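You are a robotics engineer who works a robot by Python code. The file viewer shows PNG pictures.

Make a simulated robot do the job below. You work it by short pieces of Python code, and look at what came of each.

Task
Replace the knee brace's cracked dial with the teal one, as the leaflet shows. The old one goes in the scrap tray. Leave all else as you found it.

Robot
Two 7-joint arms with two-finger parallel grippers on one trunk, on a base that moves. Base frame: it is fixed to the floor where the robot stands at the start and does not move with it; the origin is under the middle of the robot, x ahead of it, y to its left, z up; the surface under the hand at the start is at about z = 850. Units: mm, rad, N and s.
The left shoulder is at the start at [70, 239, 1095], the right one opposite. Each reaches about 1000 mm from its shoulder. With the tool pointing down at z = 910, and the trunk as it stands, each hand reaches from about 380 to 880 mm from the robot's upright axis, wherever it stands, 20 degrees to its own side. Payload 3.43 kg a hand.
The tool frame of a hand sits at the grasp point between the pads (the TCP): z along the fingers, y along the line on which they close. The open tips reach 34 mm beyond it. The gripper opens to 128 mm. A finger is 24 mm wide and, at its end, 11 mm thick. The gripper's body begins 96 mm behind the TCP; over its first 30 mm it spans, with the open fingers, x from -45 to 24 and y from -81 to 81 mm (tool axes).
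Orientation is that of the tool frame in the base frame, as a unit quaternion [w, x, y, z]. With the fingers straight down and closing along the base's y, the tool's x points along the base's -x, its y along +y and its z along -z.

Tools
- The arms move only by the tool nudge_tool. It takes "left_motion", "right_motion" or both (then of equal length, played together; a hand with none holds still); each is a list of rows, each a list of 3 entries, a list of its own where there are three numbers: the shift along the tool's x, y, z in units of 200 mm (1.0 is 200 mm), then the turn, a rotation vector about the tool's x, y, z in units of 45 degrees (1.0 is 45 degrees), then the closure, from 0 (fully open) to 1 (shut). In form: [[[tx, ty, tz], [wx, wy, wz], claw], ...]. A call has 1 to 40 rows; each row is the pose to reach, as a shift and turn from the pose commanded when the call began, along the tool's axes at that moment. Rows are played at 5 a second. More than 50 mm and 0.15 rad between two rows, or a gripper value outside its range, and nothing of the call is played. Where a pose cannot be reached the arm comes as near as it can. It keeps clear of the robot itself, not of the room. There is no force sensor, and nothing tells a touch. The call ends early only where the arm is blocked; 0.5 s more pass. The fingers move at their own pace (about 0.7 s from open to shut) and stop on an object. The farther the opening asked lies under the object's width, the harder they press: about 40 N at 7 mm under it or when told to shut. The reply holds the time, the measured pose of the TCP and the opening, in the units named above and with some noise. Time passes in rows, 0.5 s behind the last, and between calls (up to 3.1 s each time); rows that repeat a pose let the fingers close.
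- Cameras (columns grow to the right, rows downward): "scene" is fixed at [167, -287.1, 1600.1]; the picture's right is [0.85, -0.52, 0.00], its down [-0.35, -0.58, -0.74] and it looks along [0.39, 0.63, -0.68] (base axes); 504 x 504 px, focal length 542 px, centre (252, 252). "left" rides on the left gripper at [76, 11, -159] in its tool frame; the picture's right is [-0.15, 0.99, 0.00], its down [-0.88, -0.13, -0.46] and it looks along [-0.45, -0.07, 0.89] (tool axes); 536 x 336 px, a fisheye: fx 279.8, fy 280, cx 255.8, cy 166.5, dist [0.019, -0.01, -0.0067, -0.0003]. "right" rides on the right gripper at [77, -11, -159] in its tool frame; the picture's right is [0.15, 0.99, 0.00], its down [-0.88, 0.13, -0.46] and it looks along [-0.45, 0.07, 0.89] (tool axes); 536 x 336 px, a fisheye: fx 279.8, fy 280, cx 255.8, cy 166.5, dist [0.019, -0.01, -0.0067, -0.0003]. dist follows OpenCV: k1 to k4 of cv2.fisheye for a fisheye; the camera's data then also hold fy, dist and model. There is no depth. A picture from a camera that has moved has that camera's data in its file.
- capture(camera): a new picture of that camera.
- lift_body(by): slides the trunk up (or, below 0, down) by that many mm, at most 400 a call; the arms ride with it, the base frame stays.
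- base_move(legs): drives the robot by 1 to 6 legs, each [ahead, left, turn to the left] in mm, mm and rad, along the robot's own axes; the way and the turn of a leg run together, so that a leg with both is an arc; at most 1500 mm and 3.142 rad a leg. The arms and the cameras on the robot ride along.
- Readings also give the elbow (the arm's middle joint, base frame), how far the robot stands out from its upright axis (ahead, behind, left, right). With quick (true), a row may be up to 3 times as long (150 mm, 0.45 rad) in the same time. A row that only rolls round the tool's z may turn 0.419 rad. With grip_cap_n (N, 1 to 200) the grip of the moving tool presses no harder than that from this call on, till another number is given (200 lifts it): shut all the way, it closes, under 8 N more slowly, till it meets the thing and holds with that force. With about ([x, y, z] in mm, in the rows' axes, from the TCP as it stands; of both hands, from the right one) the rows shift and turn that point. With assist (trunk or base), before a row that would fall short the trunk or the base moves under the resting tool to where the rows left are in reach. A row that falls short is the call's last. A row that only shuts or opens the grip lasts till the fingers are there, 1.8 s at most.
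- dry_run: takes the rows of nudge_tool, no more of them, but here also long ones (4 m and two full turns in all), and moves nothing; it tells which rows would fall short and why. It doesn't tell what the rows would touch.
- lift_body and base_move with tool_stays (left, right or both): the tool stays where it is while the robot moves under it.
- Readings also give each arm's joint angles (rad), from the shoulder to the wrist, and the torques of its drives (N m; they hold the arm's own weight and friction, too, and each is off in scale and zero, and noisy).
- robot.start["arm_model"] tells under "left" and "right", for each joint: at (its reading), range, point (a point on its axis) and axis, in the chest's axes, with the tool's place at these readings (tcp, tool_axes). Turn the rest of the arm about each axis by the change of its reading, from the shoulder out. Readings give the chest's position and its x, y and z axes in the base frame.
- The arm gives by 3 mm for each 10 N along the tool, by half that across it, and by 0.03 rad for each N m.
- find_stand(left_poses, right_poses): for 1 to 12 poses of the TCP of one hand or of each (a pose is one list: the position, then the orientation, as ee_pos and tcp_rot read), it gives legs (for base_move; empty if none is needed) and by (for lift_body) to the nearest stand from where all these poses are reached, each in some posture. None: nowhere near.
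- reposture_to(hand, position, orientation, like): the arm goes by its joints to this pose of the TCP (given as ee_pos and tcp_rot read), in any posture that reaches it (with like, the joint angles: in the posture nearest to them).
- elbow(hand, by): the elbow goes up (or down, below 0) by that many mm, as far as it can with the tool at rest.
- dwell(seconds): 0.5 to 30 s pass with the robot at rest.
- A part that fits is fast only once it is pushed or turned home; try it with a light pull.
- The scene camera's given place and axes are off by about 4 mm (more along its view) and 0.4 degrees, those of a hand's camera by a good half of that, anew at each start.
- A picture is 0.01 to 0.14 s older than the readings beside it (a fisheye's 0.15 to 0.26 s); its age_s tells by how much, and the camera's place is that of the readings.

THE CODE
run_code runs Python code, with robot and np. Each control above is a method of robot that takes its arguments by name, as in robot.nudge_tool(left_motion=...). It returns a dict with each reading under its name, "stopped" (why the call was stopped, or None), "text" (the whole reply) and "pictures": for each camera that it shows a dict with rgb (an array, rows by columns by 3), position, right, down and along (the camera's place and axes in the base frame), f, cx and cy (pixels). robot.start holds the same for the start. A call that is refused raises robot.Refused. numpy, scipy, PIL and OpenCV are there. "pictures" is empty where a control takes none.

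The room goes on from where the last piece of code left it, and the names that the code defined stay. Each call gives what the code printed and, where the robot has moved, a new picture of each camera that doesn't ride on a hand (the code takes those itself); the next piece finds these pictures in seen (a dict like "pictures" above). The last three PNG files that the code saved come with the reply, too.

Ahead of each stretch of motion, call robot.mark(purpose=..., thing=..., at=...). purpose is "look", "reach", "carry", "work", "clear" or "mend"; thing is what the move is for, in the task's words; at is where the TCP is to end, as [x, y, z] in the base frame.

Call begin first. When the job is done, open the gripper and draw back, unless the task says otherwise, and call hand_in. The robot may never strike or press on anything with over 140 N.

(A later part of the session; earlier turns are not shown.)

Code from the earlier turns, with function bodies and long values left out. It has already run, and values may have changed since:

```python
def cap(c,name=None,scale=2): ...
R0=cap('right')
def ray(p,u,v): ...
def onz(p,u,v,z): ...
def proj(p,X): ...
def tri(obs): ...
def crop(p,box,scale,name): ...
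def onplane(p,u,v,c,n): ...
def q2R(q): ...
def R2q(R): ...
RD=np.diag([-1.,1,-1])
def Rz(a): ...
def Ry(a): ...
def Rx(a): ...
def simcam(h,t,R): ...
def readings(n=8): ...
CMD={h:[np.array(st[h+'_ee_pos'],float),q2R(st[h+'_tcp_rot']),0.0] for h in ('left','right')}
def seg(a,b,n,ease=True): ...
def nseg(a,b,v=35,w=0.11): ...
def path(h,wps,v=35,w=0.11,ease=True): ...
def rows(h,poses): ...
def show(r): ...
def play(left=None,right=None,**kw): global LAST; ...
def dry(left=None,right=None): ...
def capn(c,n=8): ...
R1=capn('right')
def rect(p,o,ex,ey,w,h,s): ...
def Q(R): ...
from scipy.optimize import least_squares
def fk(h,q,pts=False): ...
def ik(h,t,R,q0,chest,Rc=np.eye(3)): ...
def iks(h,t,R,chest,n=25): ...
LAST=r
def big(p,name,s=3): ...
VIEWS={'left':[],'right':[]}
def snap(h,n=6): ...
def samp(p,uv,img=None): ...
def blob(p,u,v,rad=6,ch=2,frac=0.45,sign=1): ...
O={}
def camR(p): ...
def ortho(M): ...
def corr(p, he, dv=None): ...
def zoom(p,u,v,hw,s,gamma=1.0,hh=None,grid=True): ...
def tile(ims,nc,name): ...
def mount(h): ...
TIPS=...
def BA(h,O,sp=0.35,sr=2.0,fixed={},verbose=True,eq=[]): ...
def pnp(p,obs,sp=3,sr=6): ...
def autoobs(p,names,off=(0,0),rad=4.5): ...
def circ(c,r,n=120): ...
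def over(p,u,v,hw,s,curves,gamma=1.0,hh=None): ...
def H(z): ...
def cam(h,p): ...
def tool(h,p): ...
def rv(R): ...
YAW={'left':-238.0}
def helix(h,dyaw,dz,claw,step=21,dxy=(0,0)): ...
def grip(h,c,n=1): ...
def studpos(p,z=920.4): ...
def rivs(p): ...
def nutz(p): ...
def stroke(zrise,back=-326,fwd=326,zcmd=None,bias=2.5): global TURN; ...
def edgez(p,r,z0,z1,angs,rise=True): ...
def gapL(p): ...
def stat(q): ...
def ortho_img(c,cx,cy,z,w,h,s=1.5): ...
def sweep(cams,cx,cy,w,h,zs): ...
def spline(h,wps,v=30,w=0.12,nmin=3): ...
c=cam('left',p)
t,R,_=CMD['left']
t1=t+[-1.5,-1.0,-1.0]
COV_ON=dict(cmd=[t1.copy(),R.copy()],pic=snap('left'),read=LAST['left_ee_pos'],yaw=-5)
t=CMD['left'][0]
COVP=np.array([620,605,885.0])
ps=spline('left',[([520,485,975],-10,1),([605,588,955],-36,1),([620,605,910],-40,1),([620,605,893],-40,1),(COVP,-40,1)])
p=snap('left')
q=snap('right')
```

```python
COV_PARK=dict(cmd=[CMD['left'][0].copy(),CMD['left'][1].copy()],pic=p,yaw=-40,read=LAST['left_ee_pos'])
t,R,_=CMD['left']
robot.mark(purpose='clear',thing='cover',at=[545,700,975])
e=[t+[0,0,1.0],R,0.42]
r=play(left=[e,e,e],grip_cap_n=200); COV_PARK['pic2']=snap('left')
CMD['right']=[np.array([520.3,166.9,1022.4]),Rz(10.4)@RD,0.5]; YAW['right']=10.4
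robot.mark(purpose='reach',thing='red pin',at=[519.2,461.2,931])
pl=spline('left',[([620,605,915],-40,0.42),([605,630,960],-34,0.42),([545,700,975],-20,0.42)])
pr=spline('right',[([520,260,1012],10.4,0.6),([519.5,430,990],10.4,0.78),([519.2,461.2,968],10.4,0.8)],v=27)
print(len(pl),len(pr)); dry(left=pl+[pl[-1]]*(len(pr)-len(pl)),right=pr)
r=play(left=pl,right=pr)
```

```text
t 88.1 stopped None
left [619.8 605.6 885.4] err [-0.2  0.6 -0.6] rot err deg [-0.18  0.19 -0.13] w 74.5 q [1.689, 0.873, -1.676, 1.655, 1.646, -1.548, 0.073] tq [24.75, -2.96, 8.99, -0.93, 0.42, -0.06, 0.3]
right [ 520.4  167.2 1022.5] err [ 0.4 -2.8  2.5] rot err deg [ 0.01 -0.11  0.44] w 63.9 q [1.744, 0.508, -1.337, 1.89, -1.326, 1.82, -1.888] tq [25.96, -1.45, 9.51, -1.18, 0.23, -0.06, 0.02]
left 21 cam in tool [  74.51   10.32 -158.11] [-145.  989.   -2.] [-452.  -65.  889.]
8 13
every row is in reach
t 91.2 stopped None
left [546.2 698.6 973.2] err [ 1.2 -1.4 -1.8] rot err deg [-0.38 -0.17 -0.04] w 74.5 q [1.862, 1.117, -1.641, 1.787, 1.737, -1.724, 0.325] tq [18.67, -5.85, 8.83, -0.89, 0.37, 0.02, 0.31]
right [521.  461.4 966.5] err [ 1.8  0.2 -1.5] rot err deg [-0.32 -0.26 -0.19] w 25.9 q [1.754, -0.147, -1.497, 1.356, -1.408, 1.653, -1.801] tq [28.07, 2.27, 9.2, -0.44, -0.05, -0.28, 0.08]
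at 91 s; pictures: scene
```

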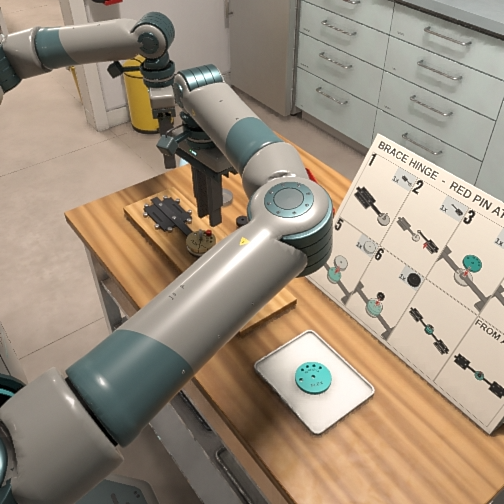

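```python
p=snap('left'); q=snap('right'); big(q,'a.png'); big(p,'b.png'); tile([zoom(q,252,122,55,14,.8)],1,'c.png')
```

```text
left 22 cam in tool [  75.85   11.14 -159.04] [-147.  989.   -1.] [-450.  -66.  891.]
right 17 cam in tool [  75.71  -11.45 -158.99] [149. 989.  -3.] [-447.   70.  892.]
at 91 s; pictures: a.png, b.png, c.png
```

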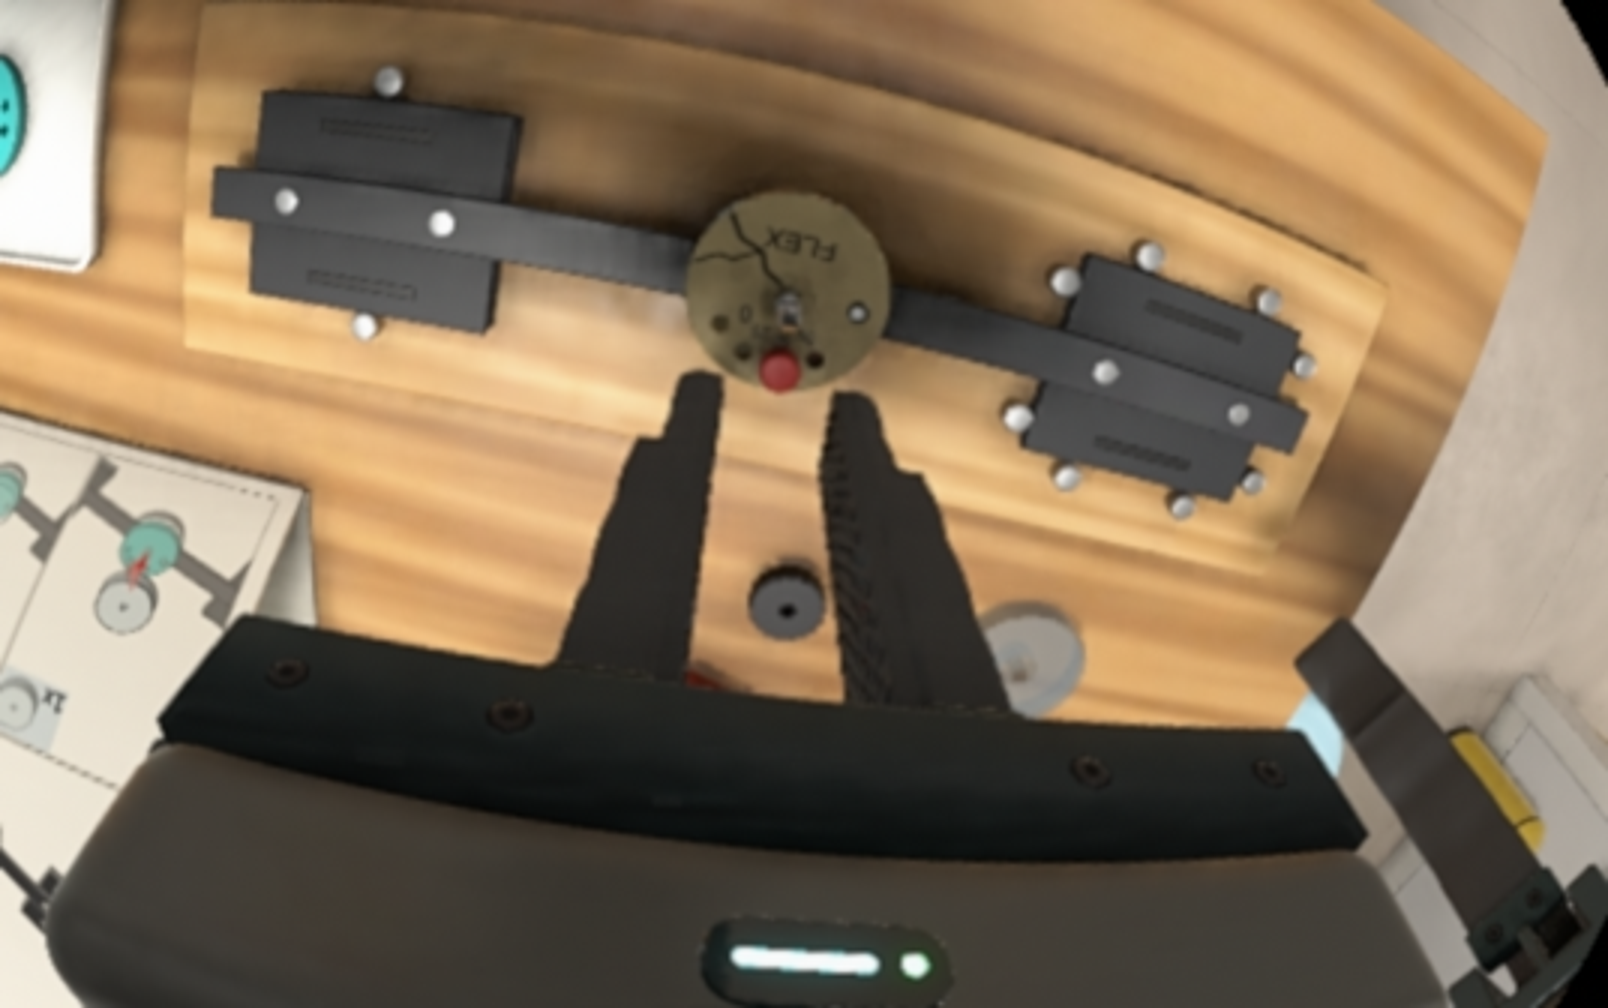

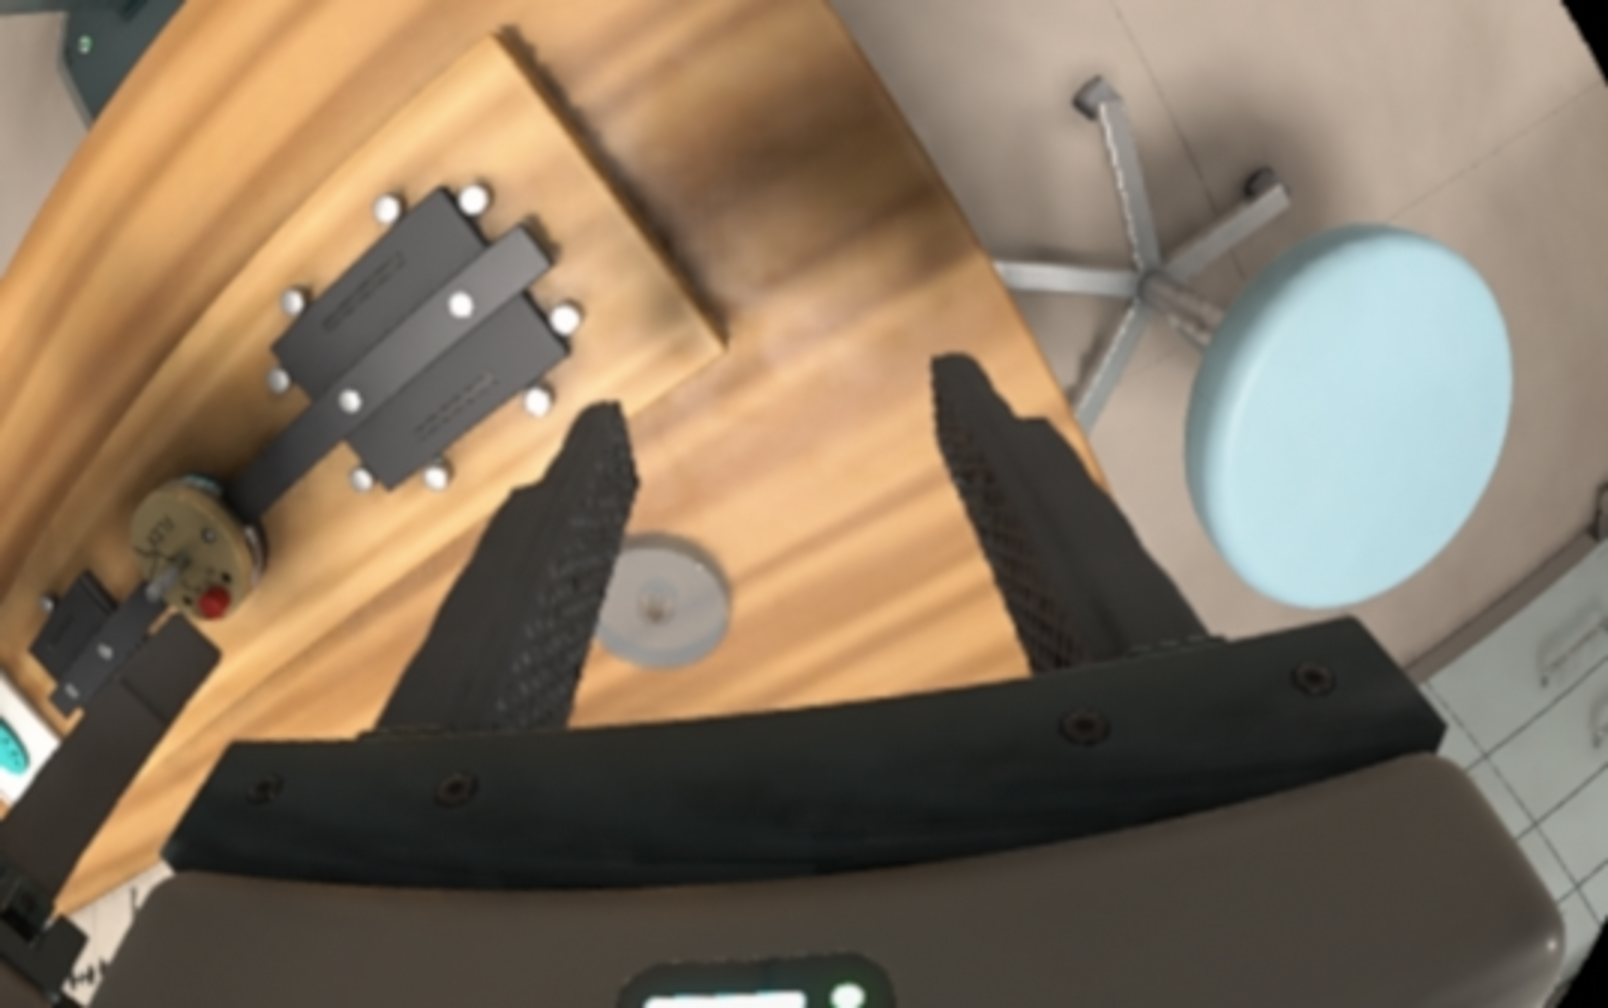

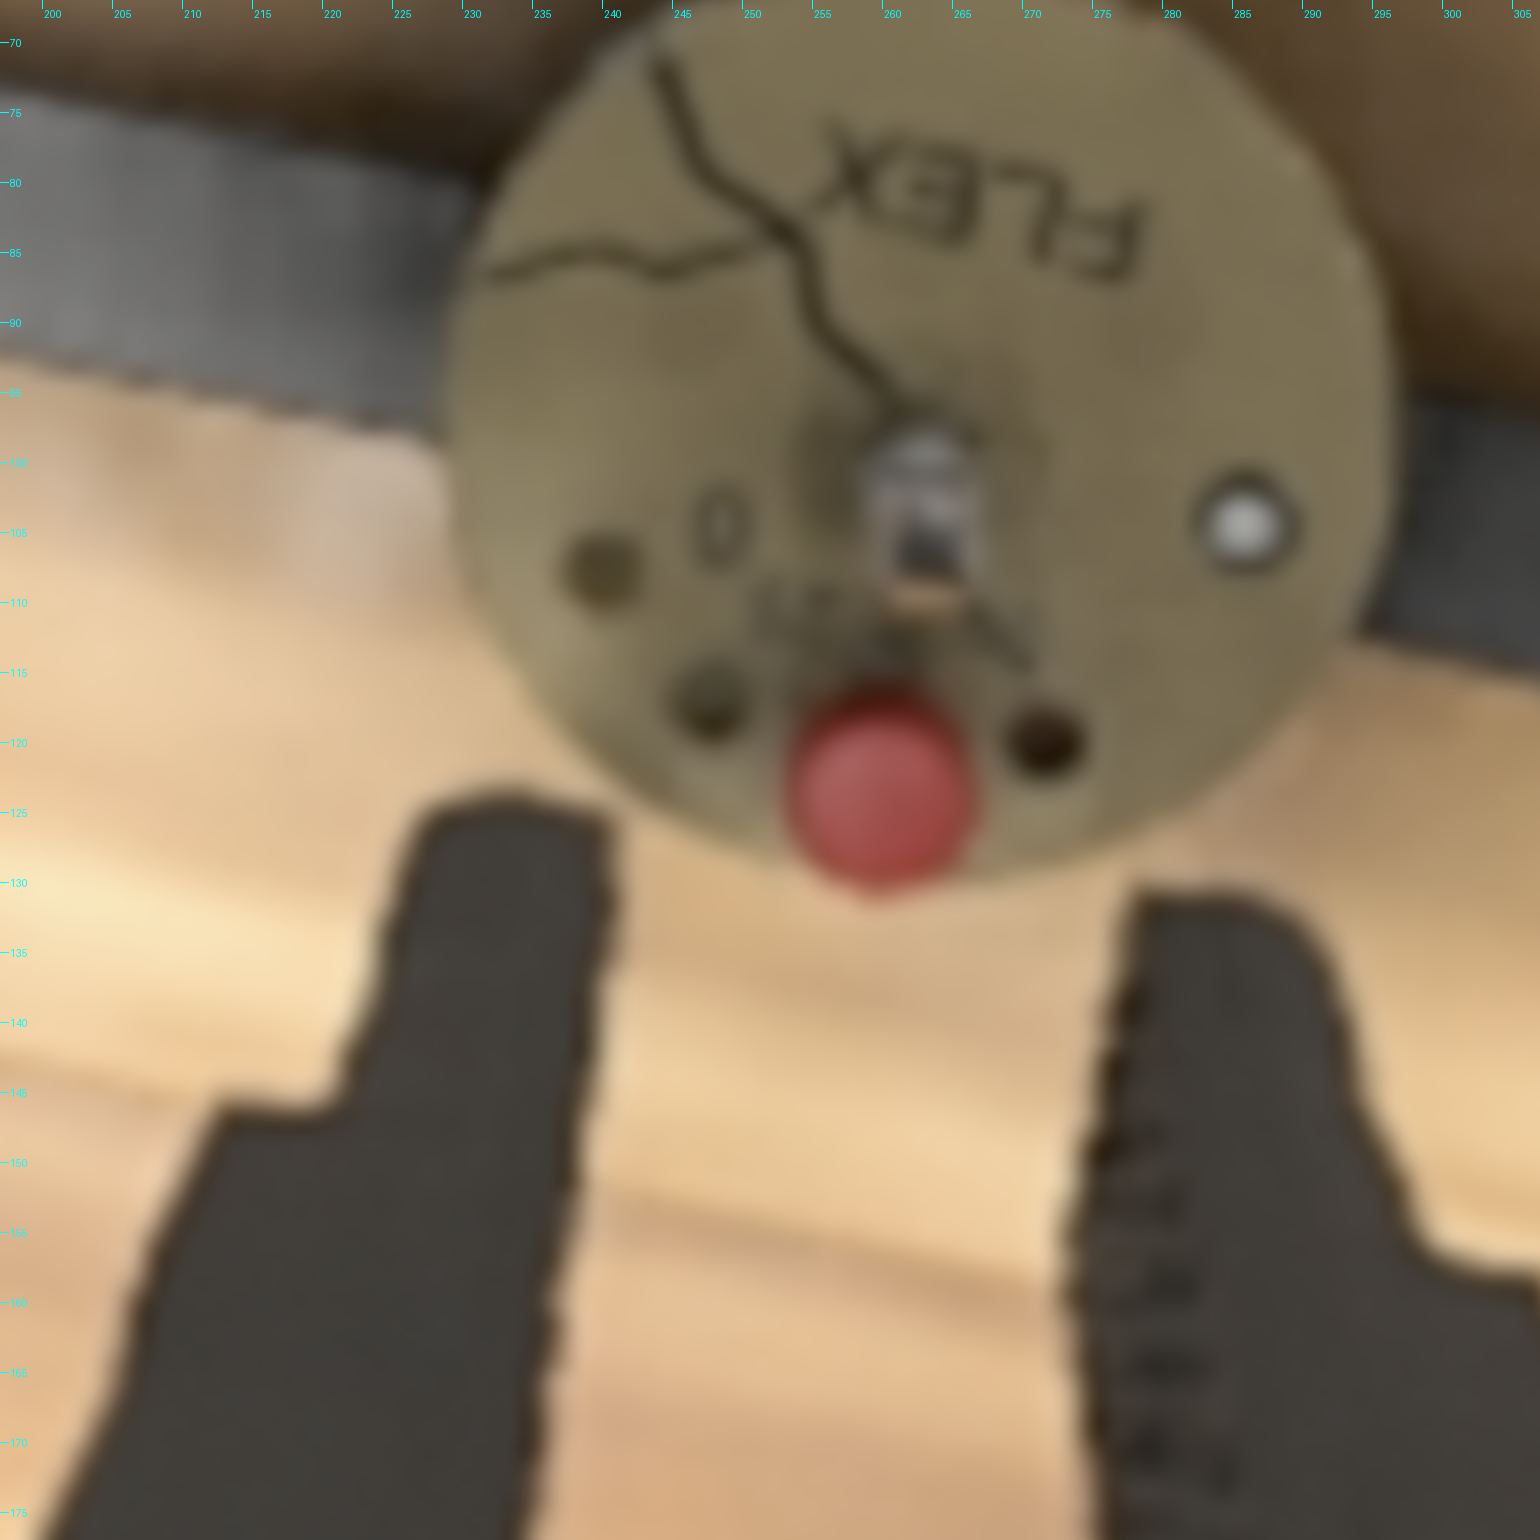

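```python
R0f=dict(R0,f32=R0['rgb'].astype(np.float32)); VR=VIEWS['right']
tile([zoom(R0f,168,130,20,10,.6,28),zoom(R1,168,130,20,10,.6,28),zoom(VR[16],208,135,20,10,.6,28),zoom(VR[17],236,139,20,10,.6,28),
      zoom(R0f,346,154,20,10,.6,28),zoom(R1,346,154,20,10,.6,28),zoom(VR[16],305,148,20,10,.6,28),zoom(VR[17],280,144,20,10,.6,28)],4,'a.png')
```

```text
at 91 s; pictures: a.png
```

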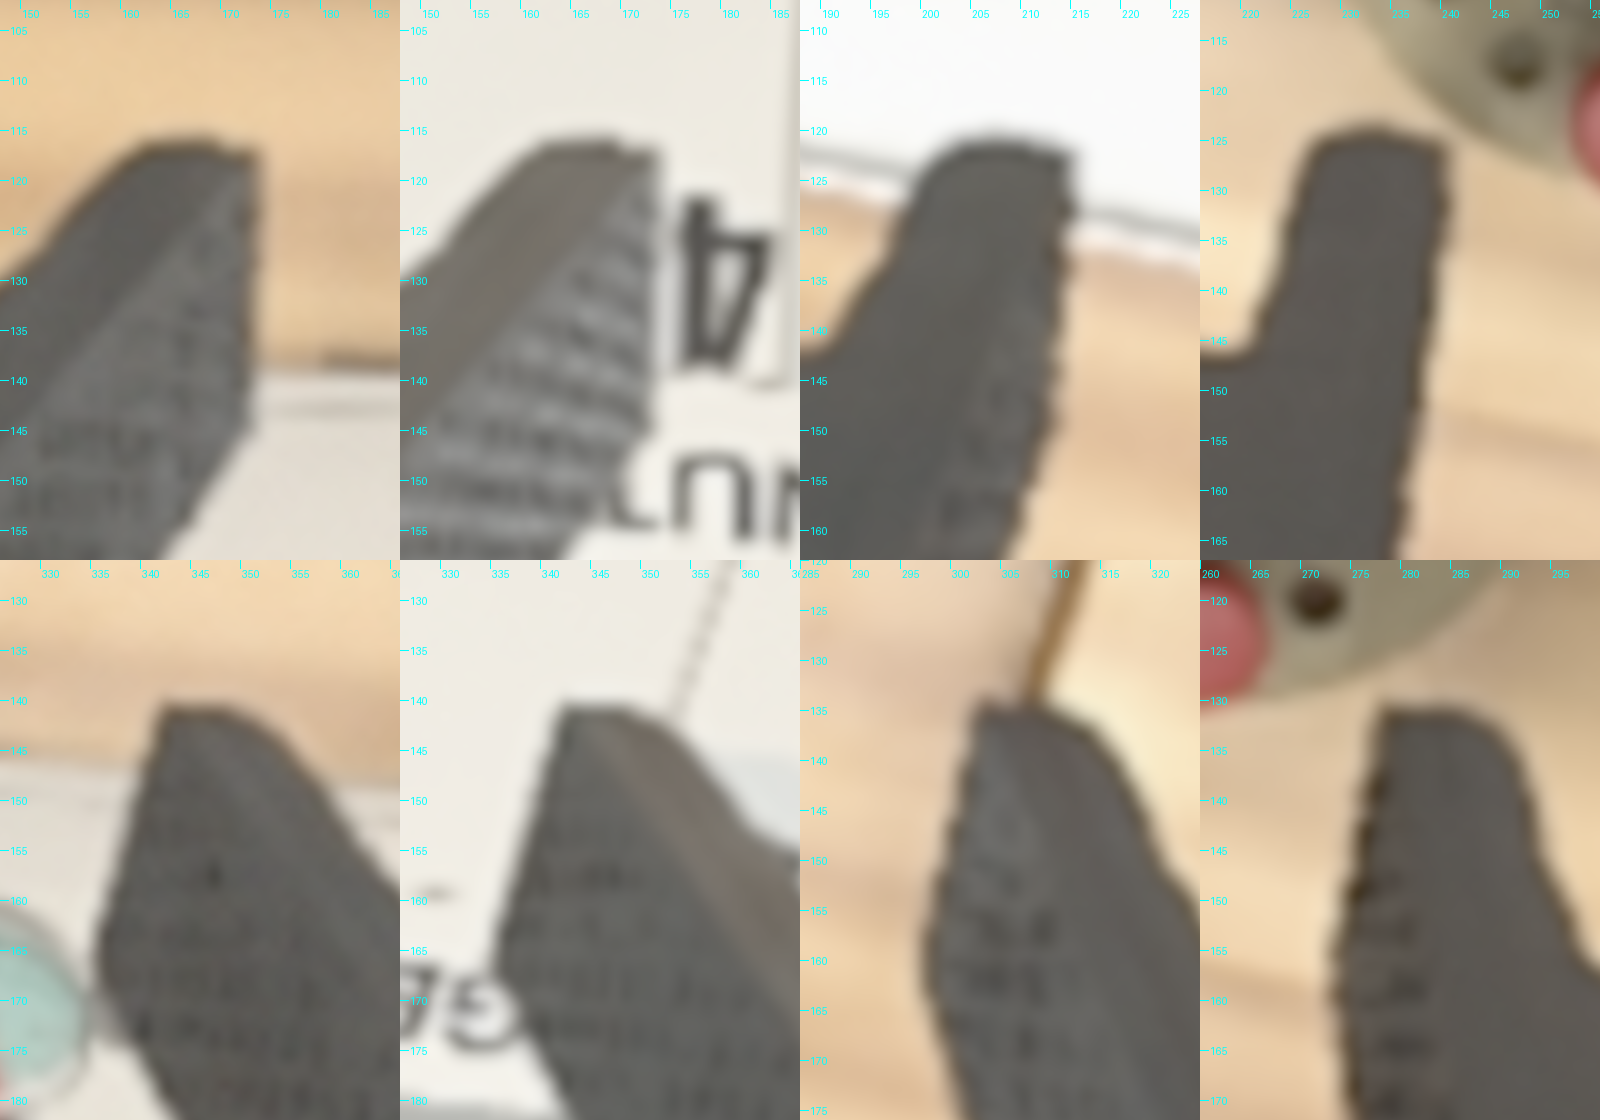

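```python
TIPS['right']=[(127.9,1,-1,174.0,116.6),(127.9,-1,-1,173.2,145.3),(127.9,1,1,342.2,140.0),(127.9,-1,1,335.0,166.7),(63.9,1,-1,215.5,121.9),(63.9,-1,-1,213.4,150.3),(63.9,1,1,302.4,133.6),(63.9,-1,1,296.8,161.0),(25.9,1,-1,241.0,125.4),(25.9,1,1,277.8,130.0),(25.9,-1,1,272.7,158.0)]
G={}
def add(n,key,u,v,b=0):
    p=VIEWS['left' if key[0]=='L' else 'right'][int(key[1:])]
    G.setdefault(n,{})[key]=np.array(blob(p,u/3,v/3,b)) if b else np.array([u/3+.1,v/3+.2])
for n_ in O:
    for k,uv in O[n_].items(): G.setdefault(n_,{})['L%d'%k]=np.array(uv)
for n_,u,v in [('pA',359,380),('p1',1021,201),('p2',1085,128),('p3',1226,97),('p4',1299,134),('p5',1318,272),('p6',1263,335),('p7',1135,371),('p8',1056,347)]: add(n_,'L16',u,v)
for n_,u,v in [('r1B',340,517),('r2B',467,469),('r3B',1110,260),('r4B',1263,218)]: add(n_,'L16',u,v,7)
for n_,u,v in [('p1',1323,36),('p2',1413,55),('p3',1519,186),('p4',1535,290),('p5',1453,428),('p6',1376,431),('p7',1260,327),('p8',1224,206)]: add(n_,'L14',u,v)
for n_,u,v in [('r3B',1351,181),('r4B',1471,316)]: add(n_,'L14',u,v,7)
for n_,u,v in [('p1',142,269),('p2',130,149),('p6',483,118),('p7',376,313),('p8',281,366)]: add(n_,'L20',u,v)
for n_,u,v,b in [('r3C',224,242,8),('r4C',328,18,7),('r2C',97,761,4)]: add(n_,'L20',u,v,b)
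for n_,u,v in [('p1',278,380),('p2',293,301),('p3',387,209),('p4',474,199),('p5',564,318),('p6',537,401),('p7',436,476),('p8',362,478)]: add(n_,'L22',u,v)
for n_,u,v,b in [('r3C',350,401,6),('r4C',460,304,6),('r2C',106,651,3.5),('r1C',71,691,3)]: add(n_,'L22',u,v,b)
for n_,u,v in [('pA',388,80),('pB',364,326),('p1',1065,281),('p2',1149,255),('p3',1268,300),('p4',1305,365),('p5',1252,481),('p6',1182,506),('p7',1067,476),('p8',1017,416)]: add(n_,'R17',u,v)
for n_,u,v in [('r1C',286,201),('r2C',441,223),('r3C',1105,372),('r4C',1239,413)]: add(n_,'R17',u,v,7)
for n_,u,v in [('pA',1165,327),('pB',1096,499),('p1',1467,481),('p8',1429,557),('p2',1502,462),('p7',1440,588)]: add(n_,'R16',u,v)
for n_,u,v,b in [('r1C',1082,408,5),('r2C',1193,440,5),('r3C',1475,530,3.5),('r4C',1522,547,3)]: add(n_,'R16',u,v,b)
def getv(key): return VIEWS['left' if key[0]=='L' else 'right'][int(key[1:])]
def BA2(G,eq=[],sp=0.9,sr=2.5,verbose=True):
    names=[n for n in G if len(G[n])>=2]; ks=sorted({k for n in names for k in G[n]}); M={'L':mount('left'),'R':mount('right')}
    X0=np.array([tri([(getv(k),*uv) for k,uv in G[n].items()])[0] for n in names])
    def un(x): return {'L':x[:6],'R':x[6:12]},x[12:14],x[14:14+6*len(ks)].reshape(-1,6),x[14+6*len(ks):].reshape(-1,3)
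    idx={k:[i for i,n in enumerate(names) if k in G[n]] for k in ks}
    UV={k:np.array([G[names[i]][k] for i in idx[k]]) for k in ks}; SG={k:np.array([0.45 if names[i][0]=='p' else 0.25 for i in idx[k]])[:,None] for k in ks}
    def f(x,raw=False):
        he,ab,dv,X=un(x); C={k:corr(getv(k),he[k[0]],dv[i]) for i,k in enumerate(ks)}; res=[]; out={}
        for k in ks:
            e=proj(C[k],X[idx[k]])-UV[k]; res.append((e/SG[k]).ravel())
            for i,ee in zip(idx[k],e): out[names[i],k]=ee
        for s_,h in (('L','left'),('R','right')):
            T=np.array(TIPS[h]); e=proj(corr(M[s_],he[s_]),np.stack([T[:,1]*ab[0],T[:,2]*(T[:,0]/2+ab[1]),34+0*T[:,0]],1))-T[:,3:]; res.append(e.ravel()/.3); out['tips',s_]=e
        PT={n:X[i] for i,n in enumerate(names)}
        for a,b,s in eq: res.append([(PT[a][2]-PT[b][2])/s])
        if raw: return out,C,PT
        return np.r_[np.concatenate(res),np.r_[he['L'][:3],he['R'][:3]]/2.5,np.r_[he['L'][3:],he['R'][3:]]/5,(ab-[11,0])/[3,.5],dv[:,:3].ravel()/sp,dv[:,3:].ravel()/sr]
    s=least_squares(f,np.r_[np.zeros(12),11,0,np.zeros(6*len(ks)),X0.ravel()],loss='soft_l1',f_scale=2,max_nfev=40)
    he,ab,dv,X=un(s.x); out,C,PT=f(s.x,True); sd=np.sqrt(np.diag(np.linalg.inv(s.jac.T@s.jac)))
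    print('he',he,'ab',ab,'sd',sd[:14])
    if verbose:
        for k,d in zip(ks,dv): print(k,d)
        print(np.abs(out['tips','L']).max(),np.abs(out['tips','R']).max())
        for i,n in enumerate(names): print(n,X[i],sd[14+6*len(ks):].reshape(-1,3)[i],{k:np.round(out[n,k],1).tolist() for k in G[n] if np.abs(out[n,k]).max()>.45})
    return he,C,PT
EQ=[('r1','r2',.3),('r3','r4',.3),('r1C','r2C',.3),('r3C','r4C',.3),('r3','r3C',.3),('r3','r3B',.3),('r4','r4B',.3),('r2','r2C',.3)]+[('p1','p%d'%i,.4) for i in range(2,9)]
he2,C2,PT2=BA2(G,EQ)
tile([zoom(getv('L20'),42,190,36,12,.8),zoom(getv('L22'),66,183,30,14,.8),zoom(getv('R17'),263,98,36,12,.8),zoom(getv('R16'),455,165,26,16,1)],2,'a.png')
```

```text
he {'L': array([-1.83, -0.23,  2.28, -0.03, -6.23, -2.35]), 'R': array([ 0.24, -0.12, -3.14,  1.44, -7.41,  2.18])} ab [11.54  0.71] sd [0.36 0.48 0.53 2.31 1.67 1.16 0.58 0.79 0.59 3.74 2.6  1.42 0.06 0.11]
L0 [ 0.17  0.48  0.09  1.16  0.31 -1.81]
L1 [ 0.55  0.41  0.38 -0.93 -1.75 -0.57]
L14 [-0.38  0.06 -0.51 -1.12  1.6  -1.1 ]
L16 [ 0.19  0.13 -0.68  0.77 -0.28 -1.38]
L2 [-0.02 -0.23 -0.07  1.52  0.04  9.1 ]
L20 [ 0.1  -0.59  0.78 -1.92 -0.14  1.69]
L22 [-0.39  0.58 -0.18  1.81  0.97 -0.25]
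L3 [-0.03 -0.53  0.16  0.44  0.02  0.65]
R16 [-0.5   0.31 -0.18 -1.09  1.1  -0.27]
R17 [ 0.31 -0.64  0.23 -0.12 -1.23  0.27]
0.3046660089610498 0.37195384503847606
r1 [512.88 295.41 885.  ] [0.54 0.71 0.92] {}
r2 [507.82 351.27 884.94] [0.47 0.53 0.87] {}
r3 [488.13 563.94 880.42] [0.44 0.46 0.82] {}
r4 [482.86 619.89 880.41] [0.49 0.58 0.85] {}
pA [470.4  319.64 876.1 ] [0.5  0.59 0.98] {'L1': [-0.1, 0.8]}
pB [550.96 327.41 876.01] [0.55 0.62 1.05] {}
p1 [466.41 539.36 875.38] [0.43 0.43 0.8 ] {'R16': [0.0, -0.5]}
p2 [447.5  563.01 874.89] [0.46 0.46 0.83] {'L14': [1.3, 0.3]}
p3 [442.86 613.01 875.23] [0.49 0.55 0.85] {}
p4 [456.91 640.15 875.39] [0.5  0.59 0.85] {}
p5 [504.73 644.59 875.46] [0.48 0.6  0.85] {}
p6 [523.49 620.66 875.44] [0.45 0.52 0.84] {}
p7 [527.94 570.95 875.19] [0.43 0.46 0.82] {}
p8 [514.04 544.02 875.47] [0.41 0.43 0.82] {}
stud [497.83 457.48 919.48] [0.4  0.4  0.92] {}
r3B [487.98 563.48 880.45] [0.44 0.49 0.84] {}
r4B [482.6  619.42 880.4 ] [0.47 0.62 0.87] {}
r3C [488.18 563.65 880.4 ] [0.42 0.45 0.8 ] {}
r4C [483.   619.26 880.41] [0.45 0.51 0.82] {}
r2C [508.35 351.45 884.81] [0.47 0.53 0.84] {}
r1C [513.65 295.79 884.82] [0.51 0.59 0.86] {}
at 91 s; pictures: a.png
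```

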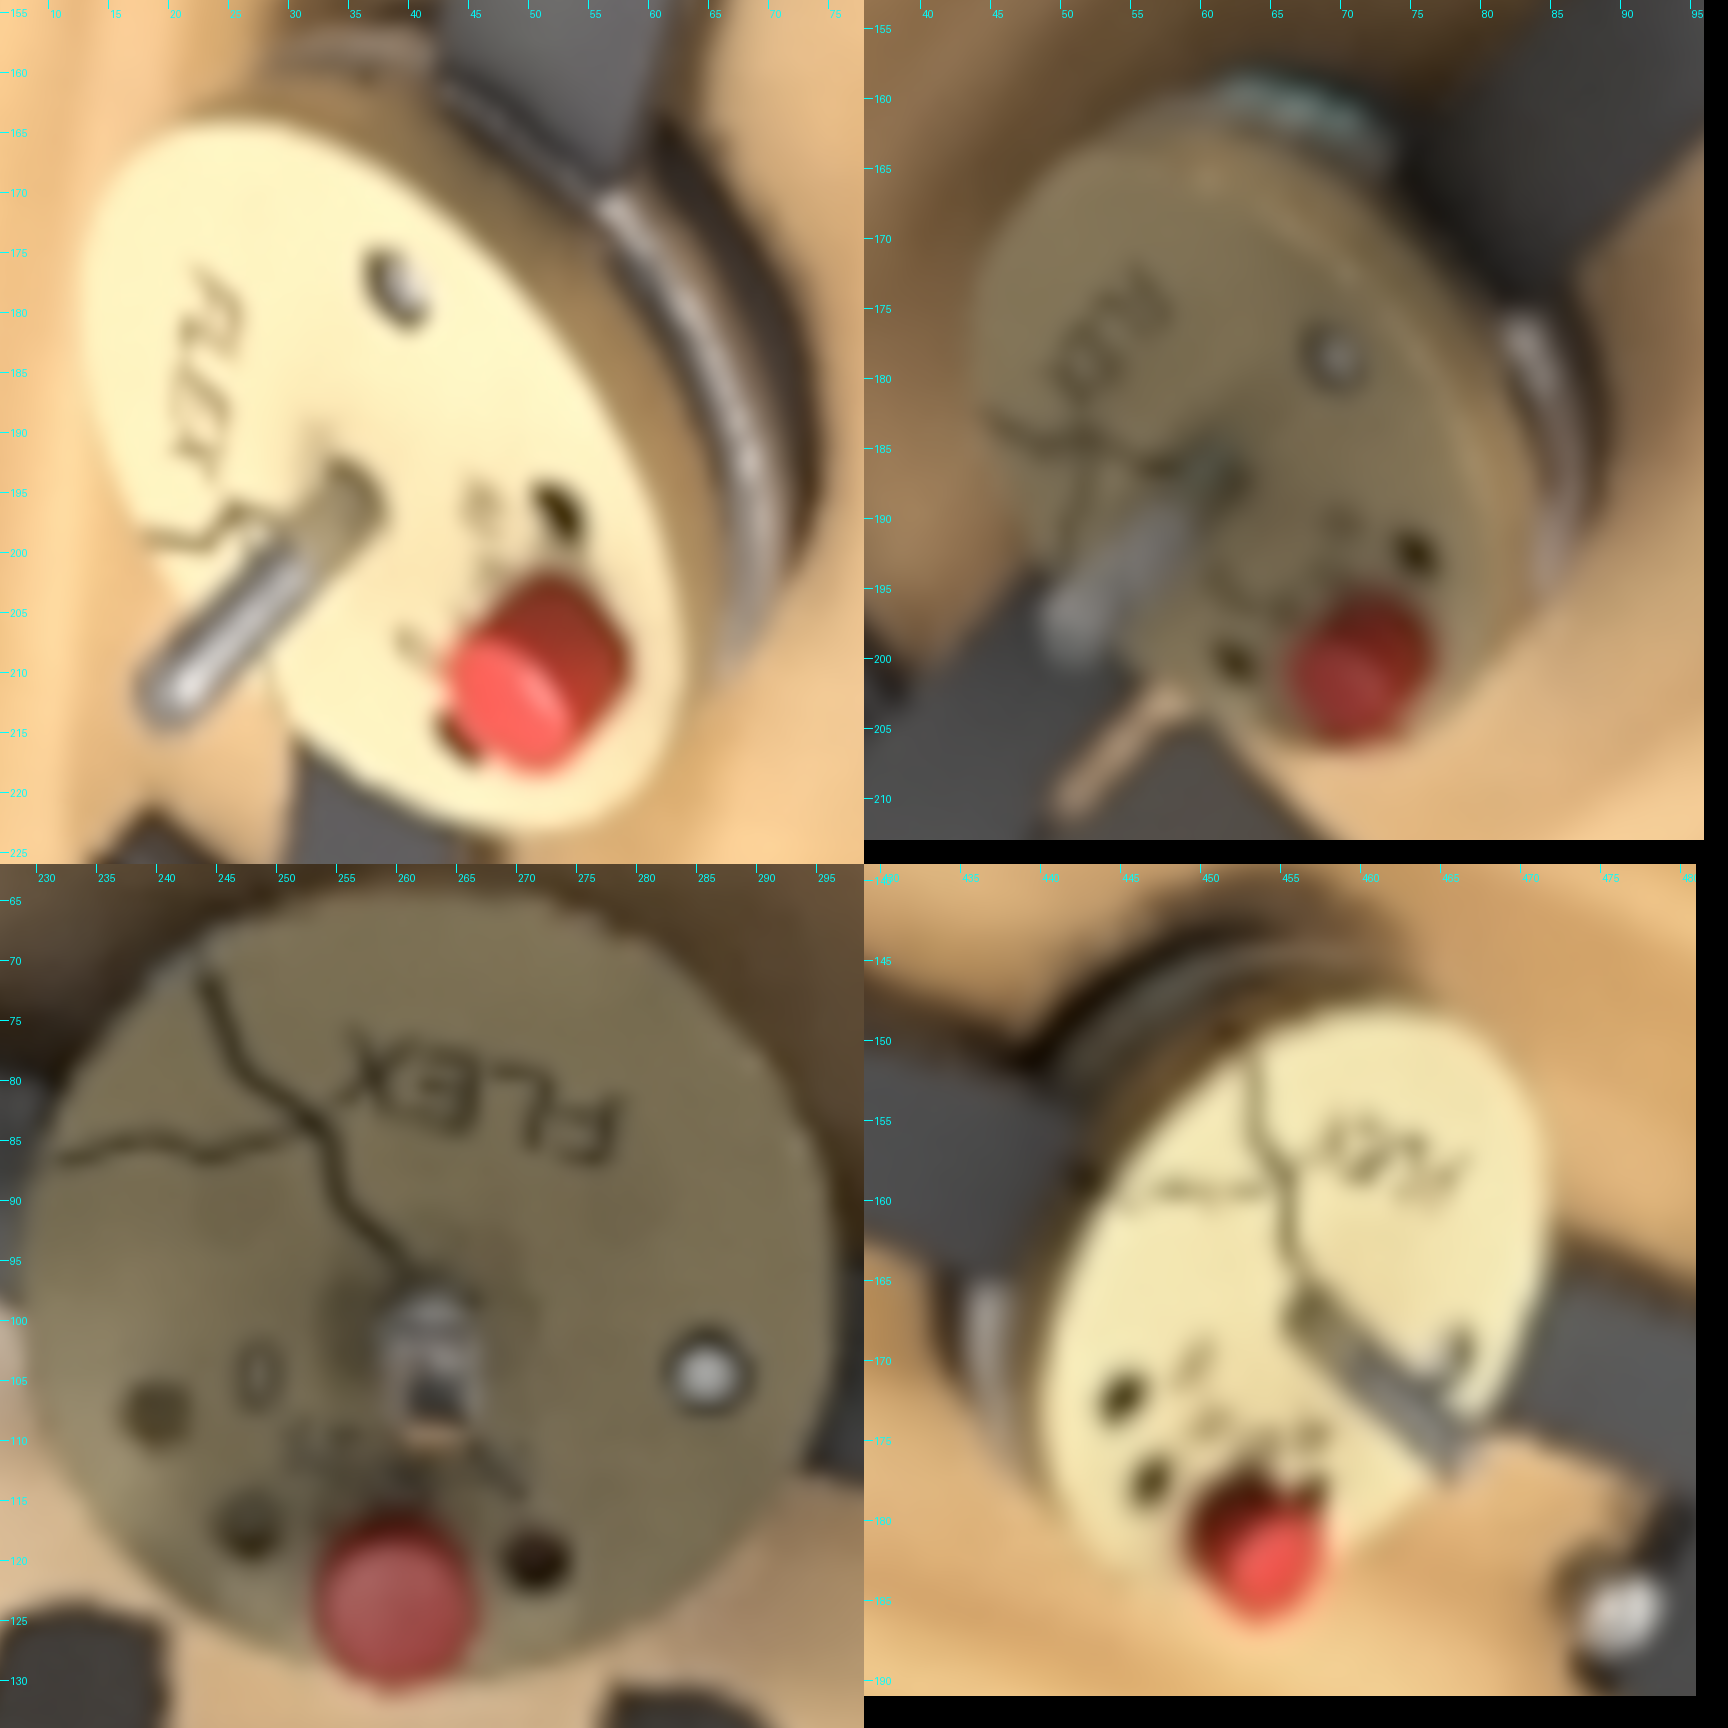

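```python
for n_,d in dict(key={'L20':(38.9,178.1),'L22':(69.6,178.4),'R17':(285.9,104.3),'R16':(465.5,169.8)},h90={'L20':(52.5,196.7),'L22':(75.4,192.5),'R17':(271.6,120.0)},
  h0={'L22':(62.5,200.2),'R17':(240.1,107.8),'R16':(445.1,172.3)},h30={'R17':(247.7,117.4),'R16':(446.9,177.6)},tpin={'L20':(48.4,212.7),'L22':(70.0,202.3),'R17':(259.9,124.6),'R16':(454.3,182.7)},
  crack={'R17':(252.7,83.7),'L22':(51.5,184.7),'R16':(455.3,159.0),'L20':(25.5,196.5)},pstud={'L20':(20.0,211.8),'L22':(50.7,197.7),'R17':(263,107.5)}).items():
    G[n_]={k:np.array(v) for k,v in d.items()}
G['p2'].pop('L14'); G['pA'].pop('L1')
he2,C2,PT2=BA2(G,EQ)
HE={'left':he2['L'],'right':he2['R']}
def toolc(h,c):
    M=corr(mount(h),HE[h]); R=ortho(camR(c))@camR(M).T; return c['position']-R@M['position'],R
t,R=toolc('right',C2['R17']); print('right tool by vision',t,rv(R@CMD['right'][1].T),'cmd',CMD['right'][0])
zt=np.mean([PT2[k][2] for k in ('key','h90','h0','h30','crack')]); print(zt)
Hc=np.r_[PT2['pstud'][:2],zt]
cs=[circ(Hc,29),circ(Hc-[0,0,8],29),circ(PT2['tpin'],5.7),circ(np.r_[PT2['tpin'][:2],zt],5.7),circ(PT2['pstud'],3),circ(Hc,3)]
tile([over(C2['L20'],42,190,36,12,cs,.8),over(C2['L22'],66,183,30,14,cs,.8),over(C2['R17'],263,98,36,12,cs,.8),over(C2['R16'],455,165,26,16,cs,1)],2,'a.png')
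```

```text
he {'L': array([-1.78, -0.13,  2.29,  0.45, -6.46, -2.6 ]), 'R': array([ 0.26, -0.5 , -3.21, -0.38, -7.48,  2.  ])} ab [11.54  0.71] sd [0.37 0.47 0.53 2.27 1.68 1.16 0.55 0.76 0.59 3.6  2.48 1.41 0.06 0.11]
L0 [ 0.22  0.52  0.03  1.32  0.23 -1.95]
L1 [ 0.51  0.32  0.28 -0.64 -2.06 -0.75]
L14 [-0.35 -0.07 -0.47 -0.8   0.77 -0.39]
L16 [ 0.21  0.15 -0.58  0.59 -0.31 -1.44]
L2 [-0.05 -0.21 -0.15  1.38  0.07  8.81]
L20 [ 0.28 -0.41  0.92 -1.93  0.46  1.88]
L22 [-0.3   0.55 -0.34  1.96  1.33  0.12]
L3 [-0.02 -0.49  0.24  0.49  0.25  0.47]
R16 [-0.76  0.38 -0.09 -1.36  0.95 -0.07]
R17 [ 0.22 -0.78  0.2   0.2  -1.24  0.35]
0.27886343790657975 0.3738816816470205
r1 [512.85 295.53 884.97] [0.55 0.71 0.92] {}
r2 [507.79 351.33 884.91] [0.47 0.53 0.87] {}
r3 [488.12 563.99 880.35] [0.44 0.46 0.82] {}
r4 [482.85 619.95 880.34] [0.49 0.58 0.85] {}
pA [470.36 319.65 876.45] [0.5  0.59 0.99] {}
pB [550.92 327.53 876.08] [0.55 0.62 1.05] {}
p1 [466.42 539.35 875.34] [0.43 0.43 0.8 ] {}
p2 [447.49 563.13 875.09] [0.46 0.46 0.82] {}
p3 [442.86 613.   875.17] [0.49 0.55 0.85] {}
p4 [456.89 640.16 875.33] [0.5  0.59 0.85] {}
p5 [504.73 644.62 875.4 ] [0.48 0.59 0.85] {}
p6 [523.51 620.73 875.37] [0.45 0.52 0.84] {}
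p7 [527.97 570.98 875.13] [0.43 0.46 0.82] {}
p8 [514.07 544.03 875.41] [0.41 0.43 0.82] {}
stud [497.82 457.54 919.54] [0.4  0.4  0.92] {}
r3B [488.01 563.46 880.36] [0.44 0.48 0.84] {}
r4B [482.6  619.41 880.32] [0.47 0.61 0.86] {}
r3C [488.17 563.66 880.36] [0.42 0.45 0.8 ] {}
r4C [482.97 619.32 880.38] [0.45 0.5  0.82] {}
r2C [508.39 351.47 884.81] [0.47 0.53 0.84] {}
r1C [513.65 295.88 884.81] [0.51 0.59 0.86] {}
key [495.75 478.11 892.68] [0.41 0.45 0.77] {}
h90 [513.35 471.18 892.93] [0.41 0.46 0.79] {}
h0 [511.68 441.68 892.68] [0.43 0.47 0.82] {}
h30 [517.78 450.61 892.87] [0.47 0.49 0.97] {}
tpin [517.84 461.73 901.66] [0.41 0.46 0.77] {}
crack [487.87 445.42 893.42] [0.42 0.47 0.79] {'L20': [-0.1, 0.5]}
pstud [498.43 457.88 917.48] [0.47 0.55 0.84] {'L22': [0.5, 0.4], 'R17': [0.2, -0.5]}
right tool by vision [521.65 461.15 966.52] [-0.18 -0.15 -0.01] cmd [519.2 461.2 968. ]
892.9150133848104
at 91 s; pictures: a.png
```

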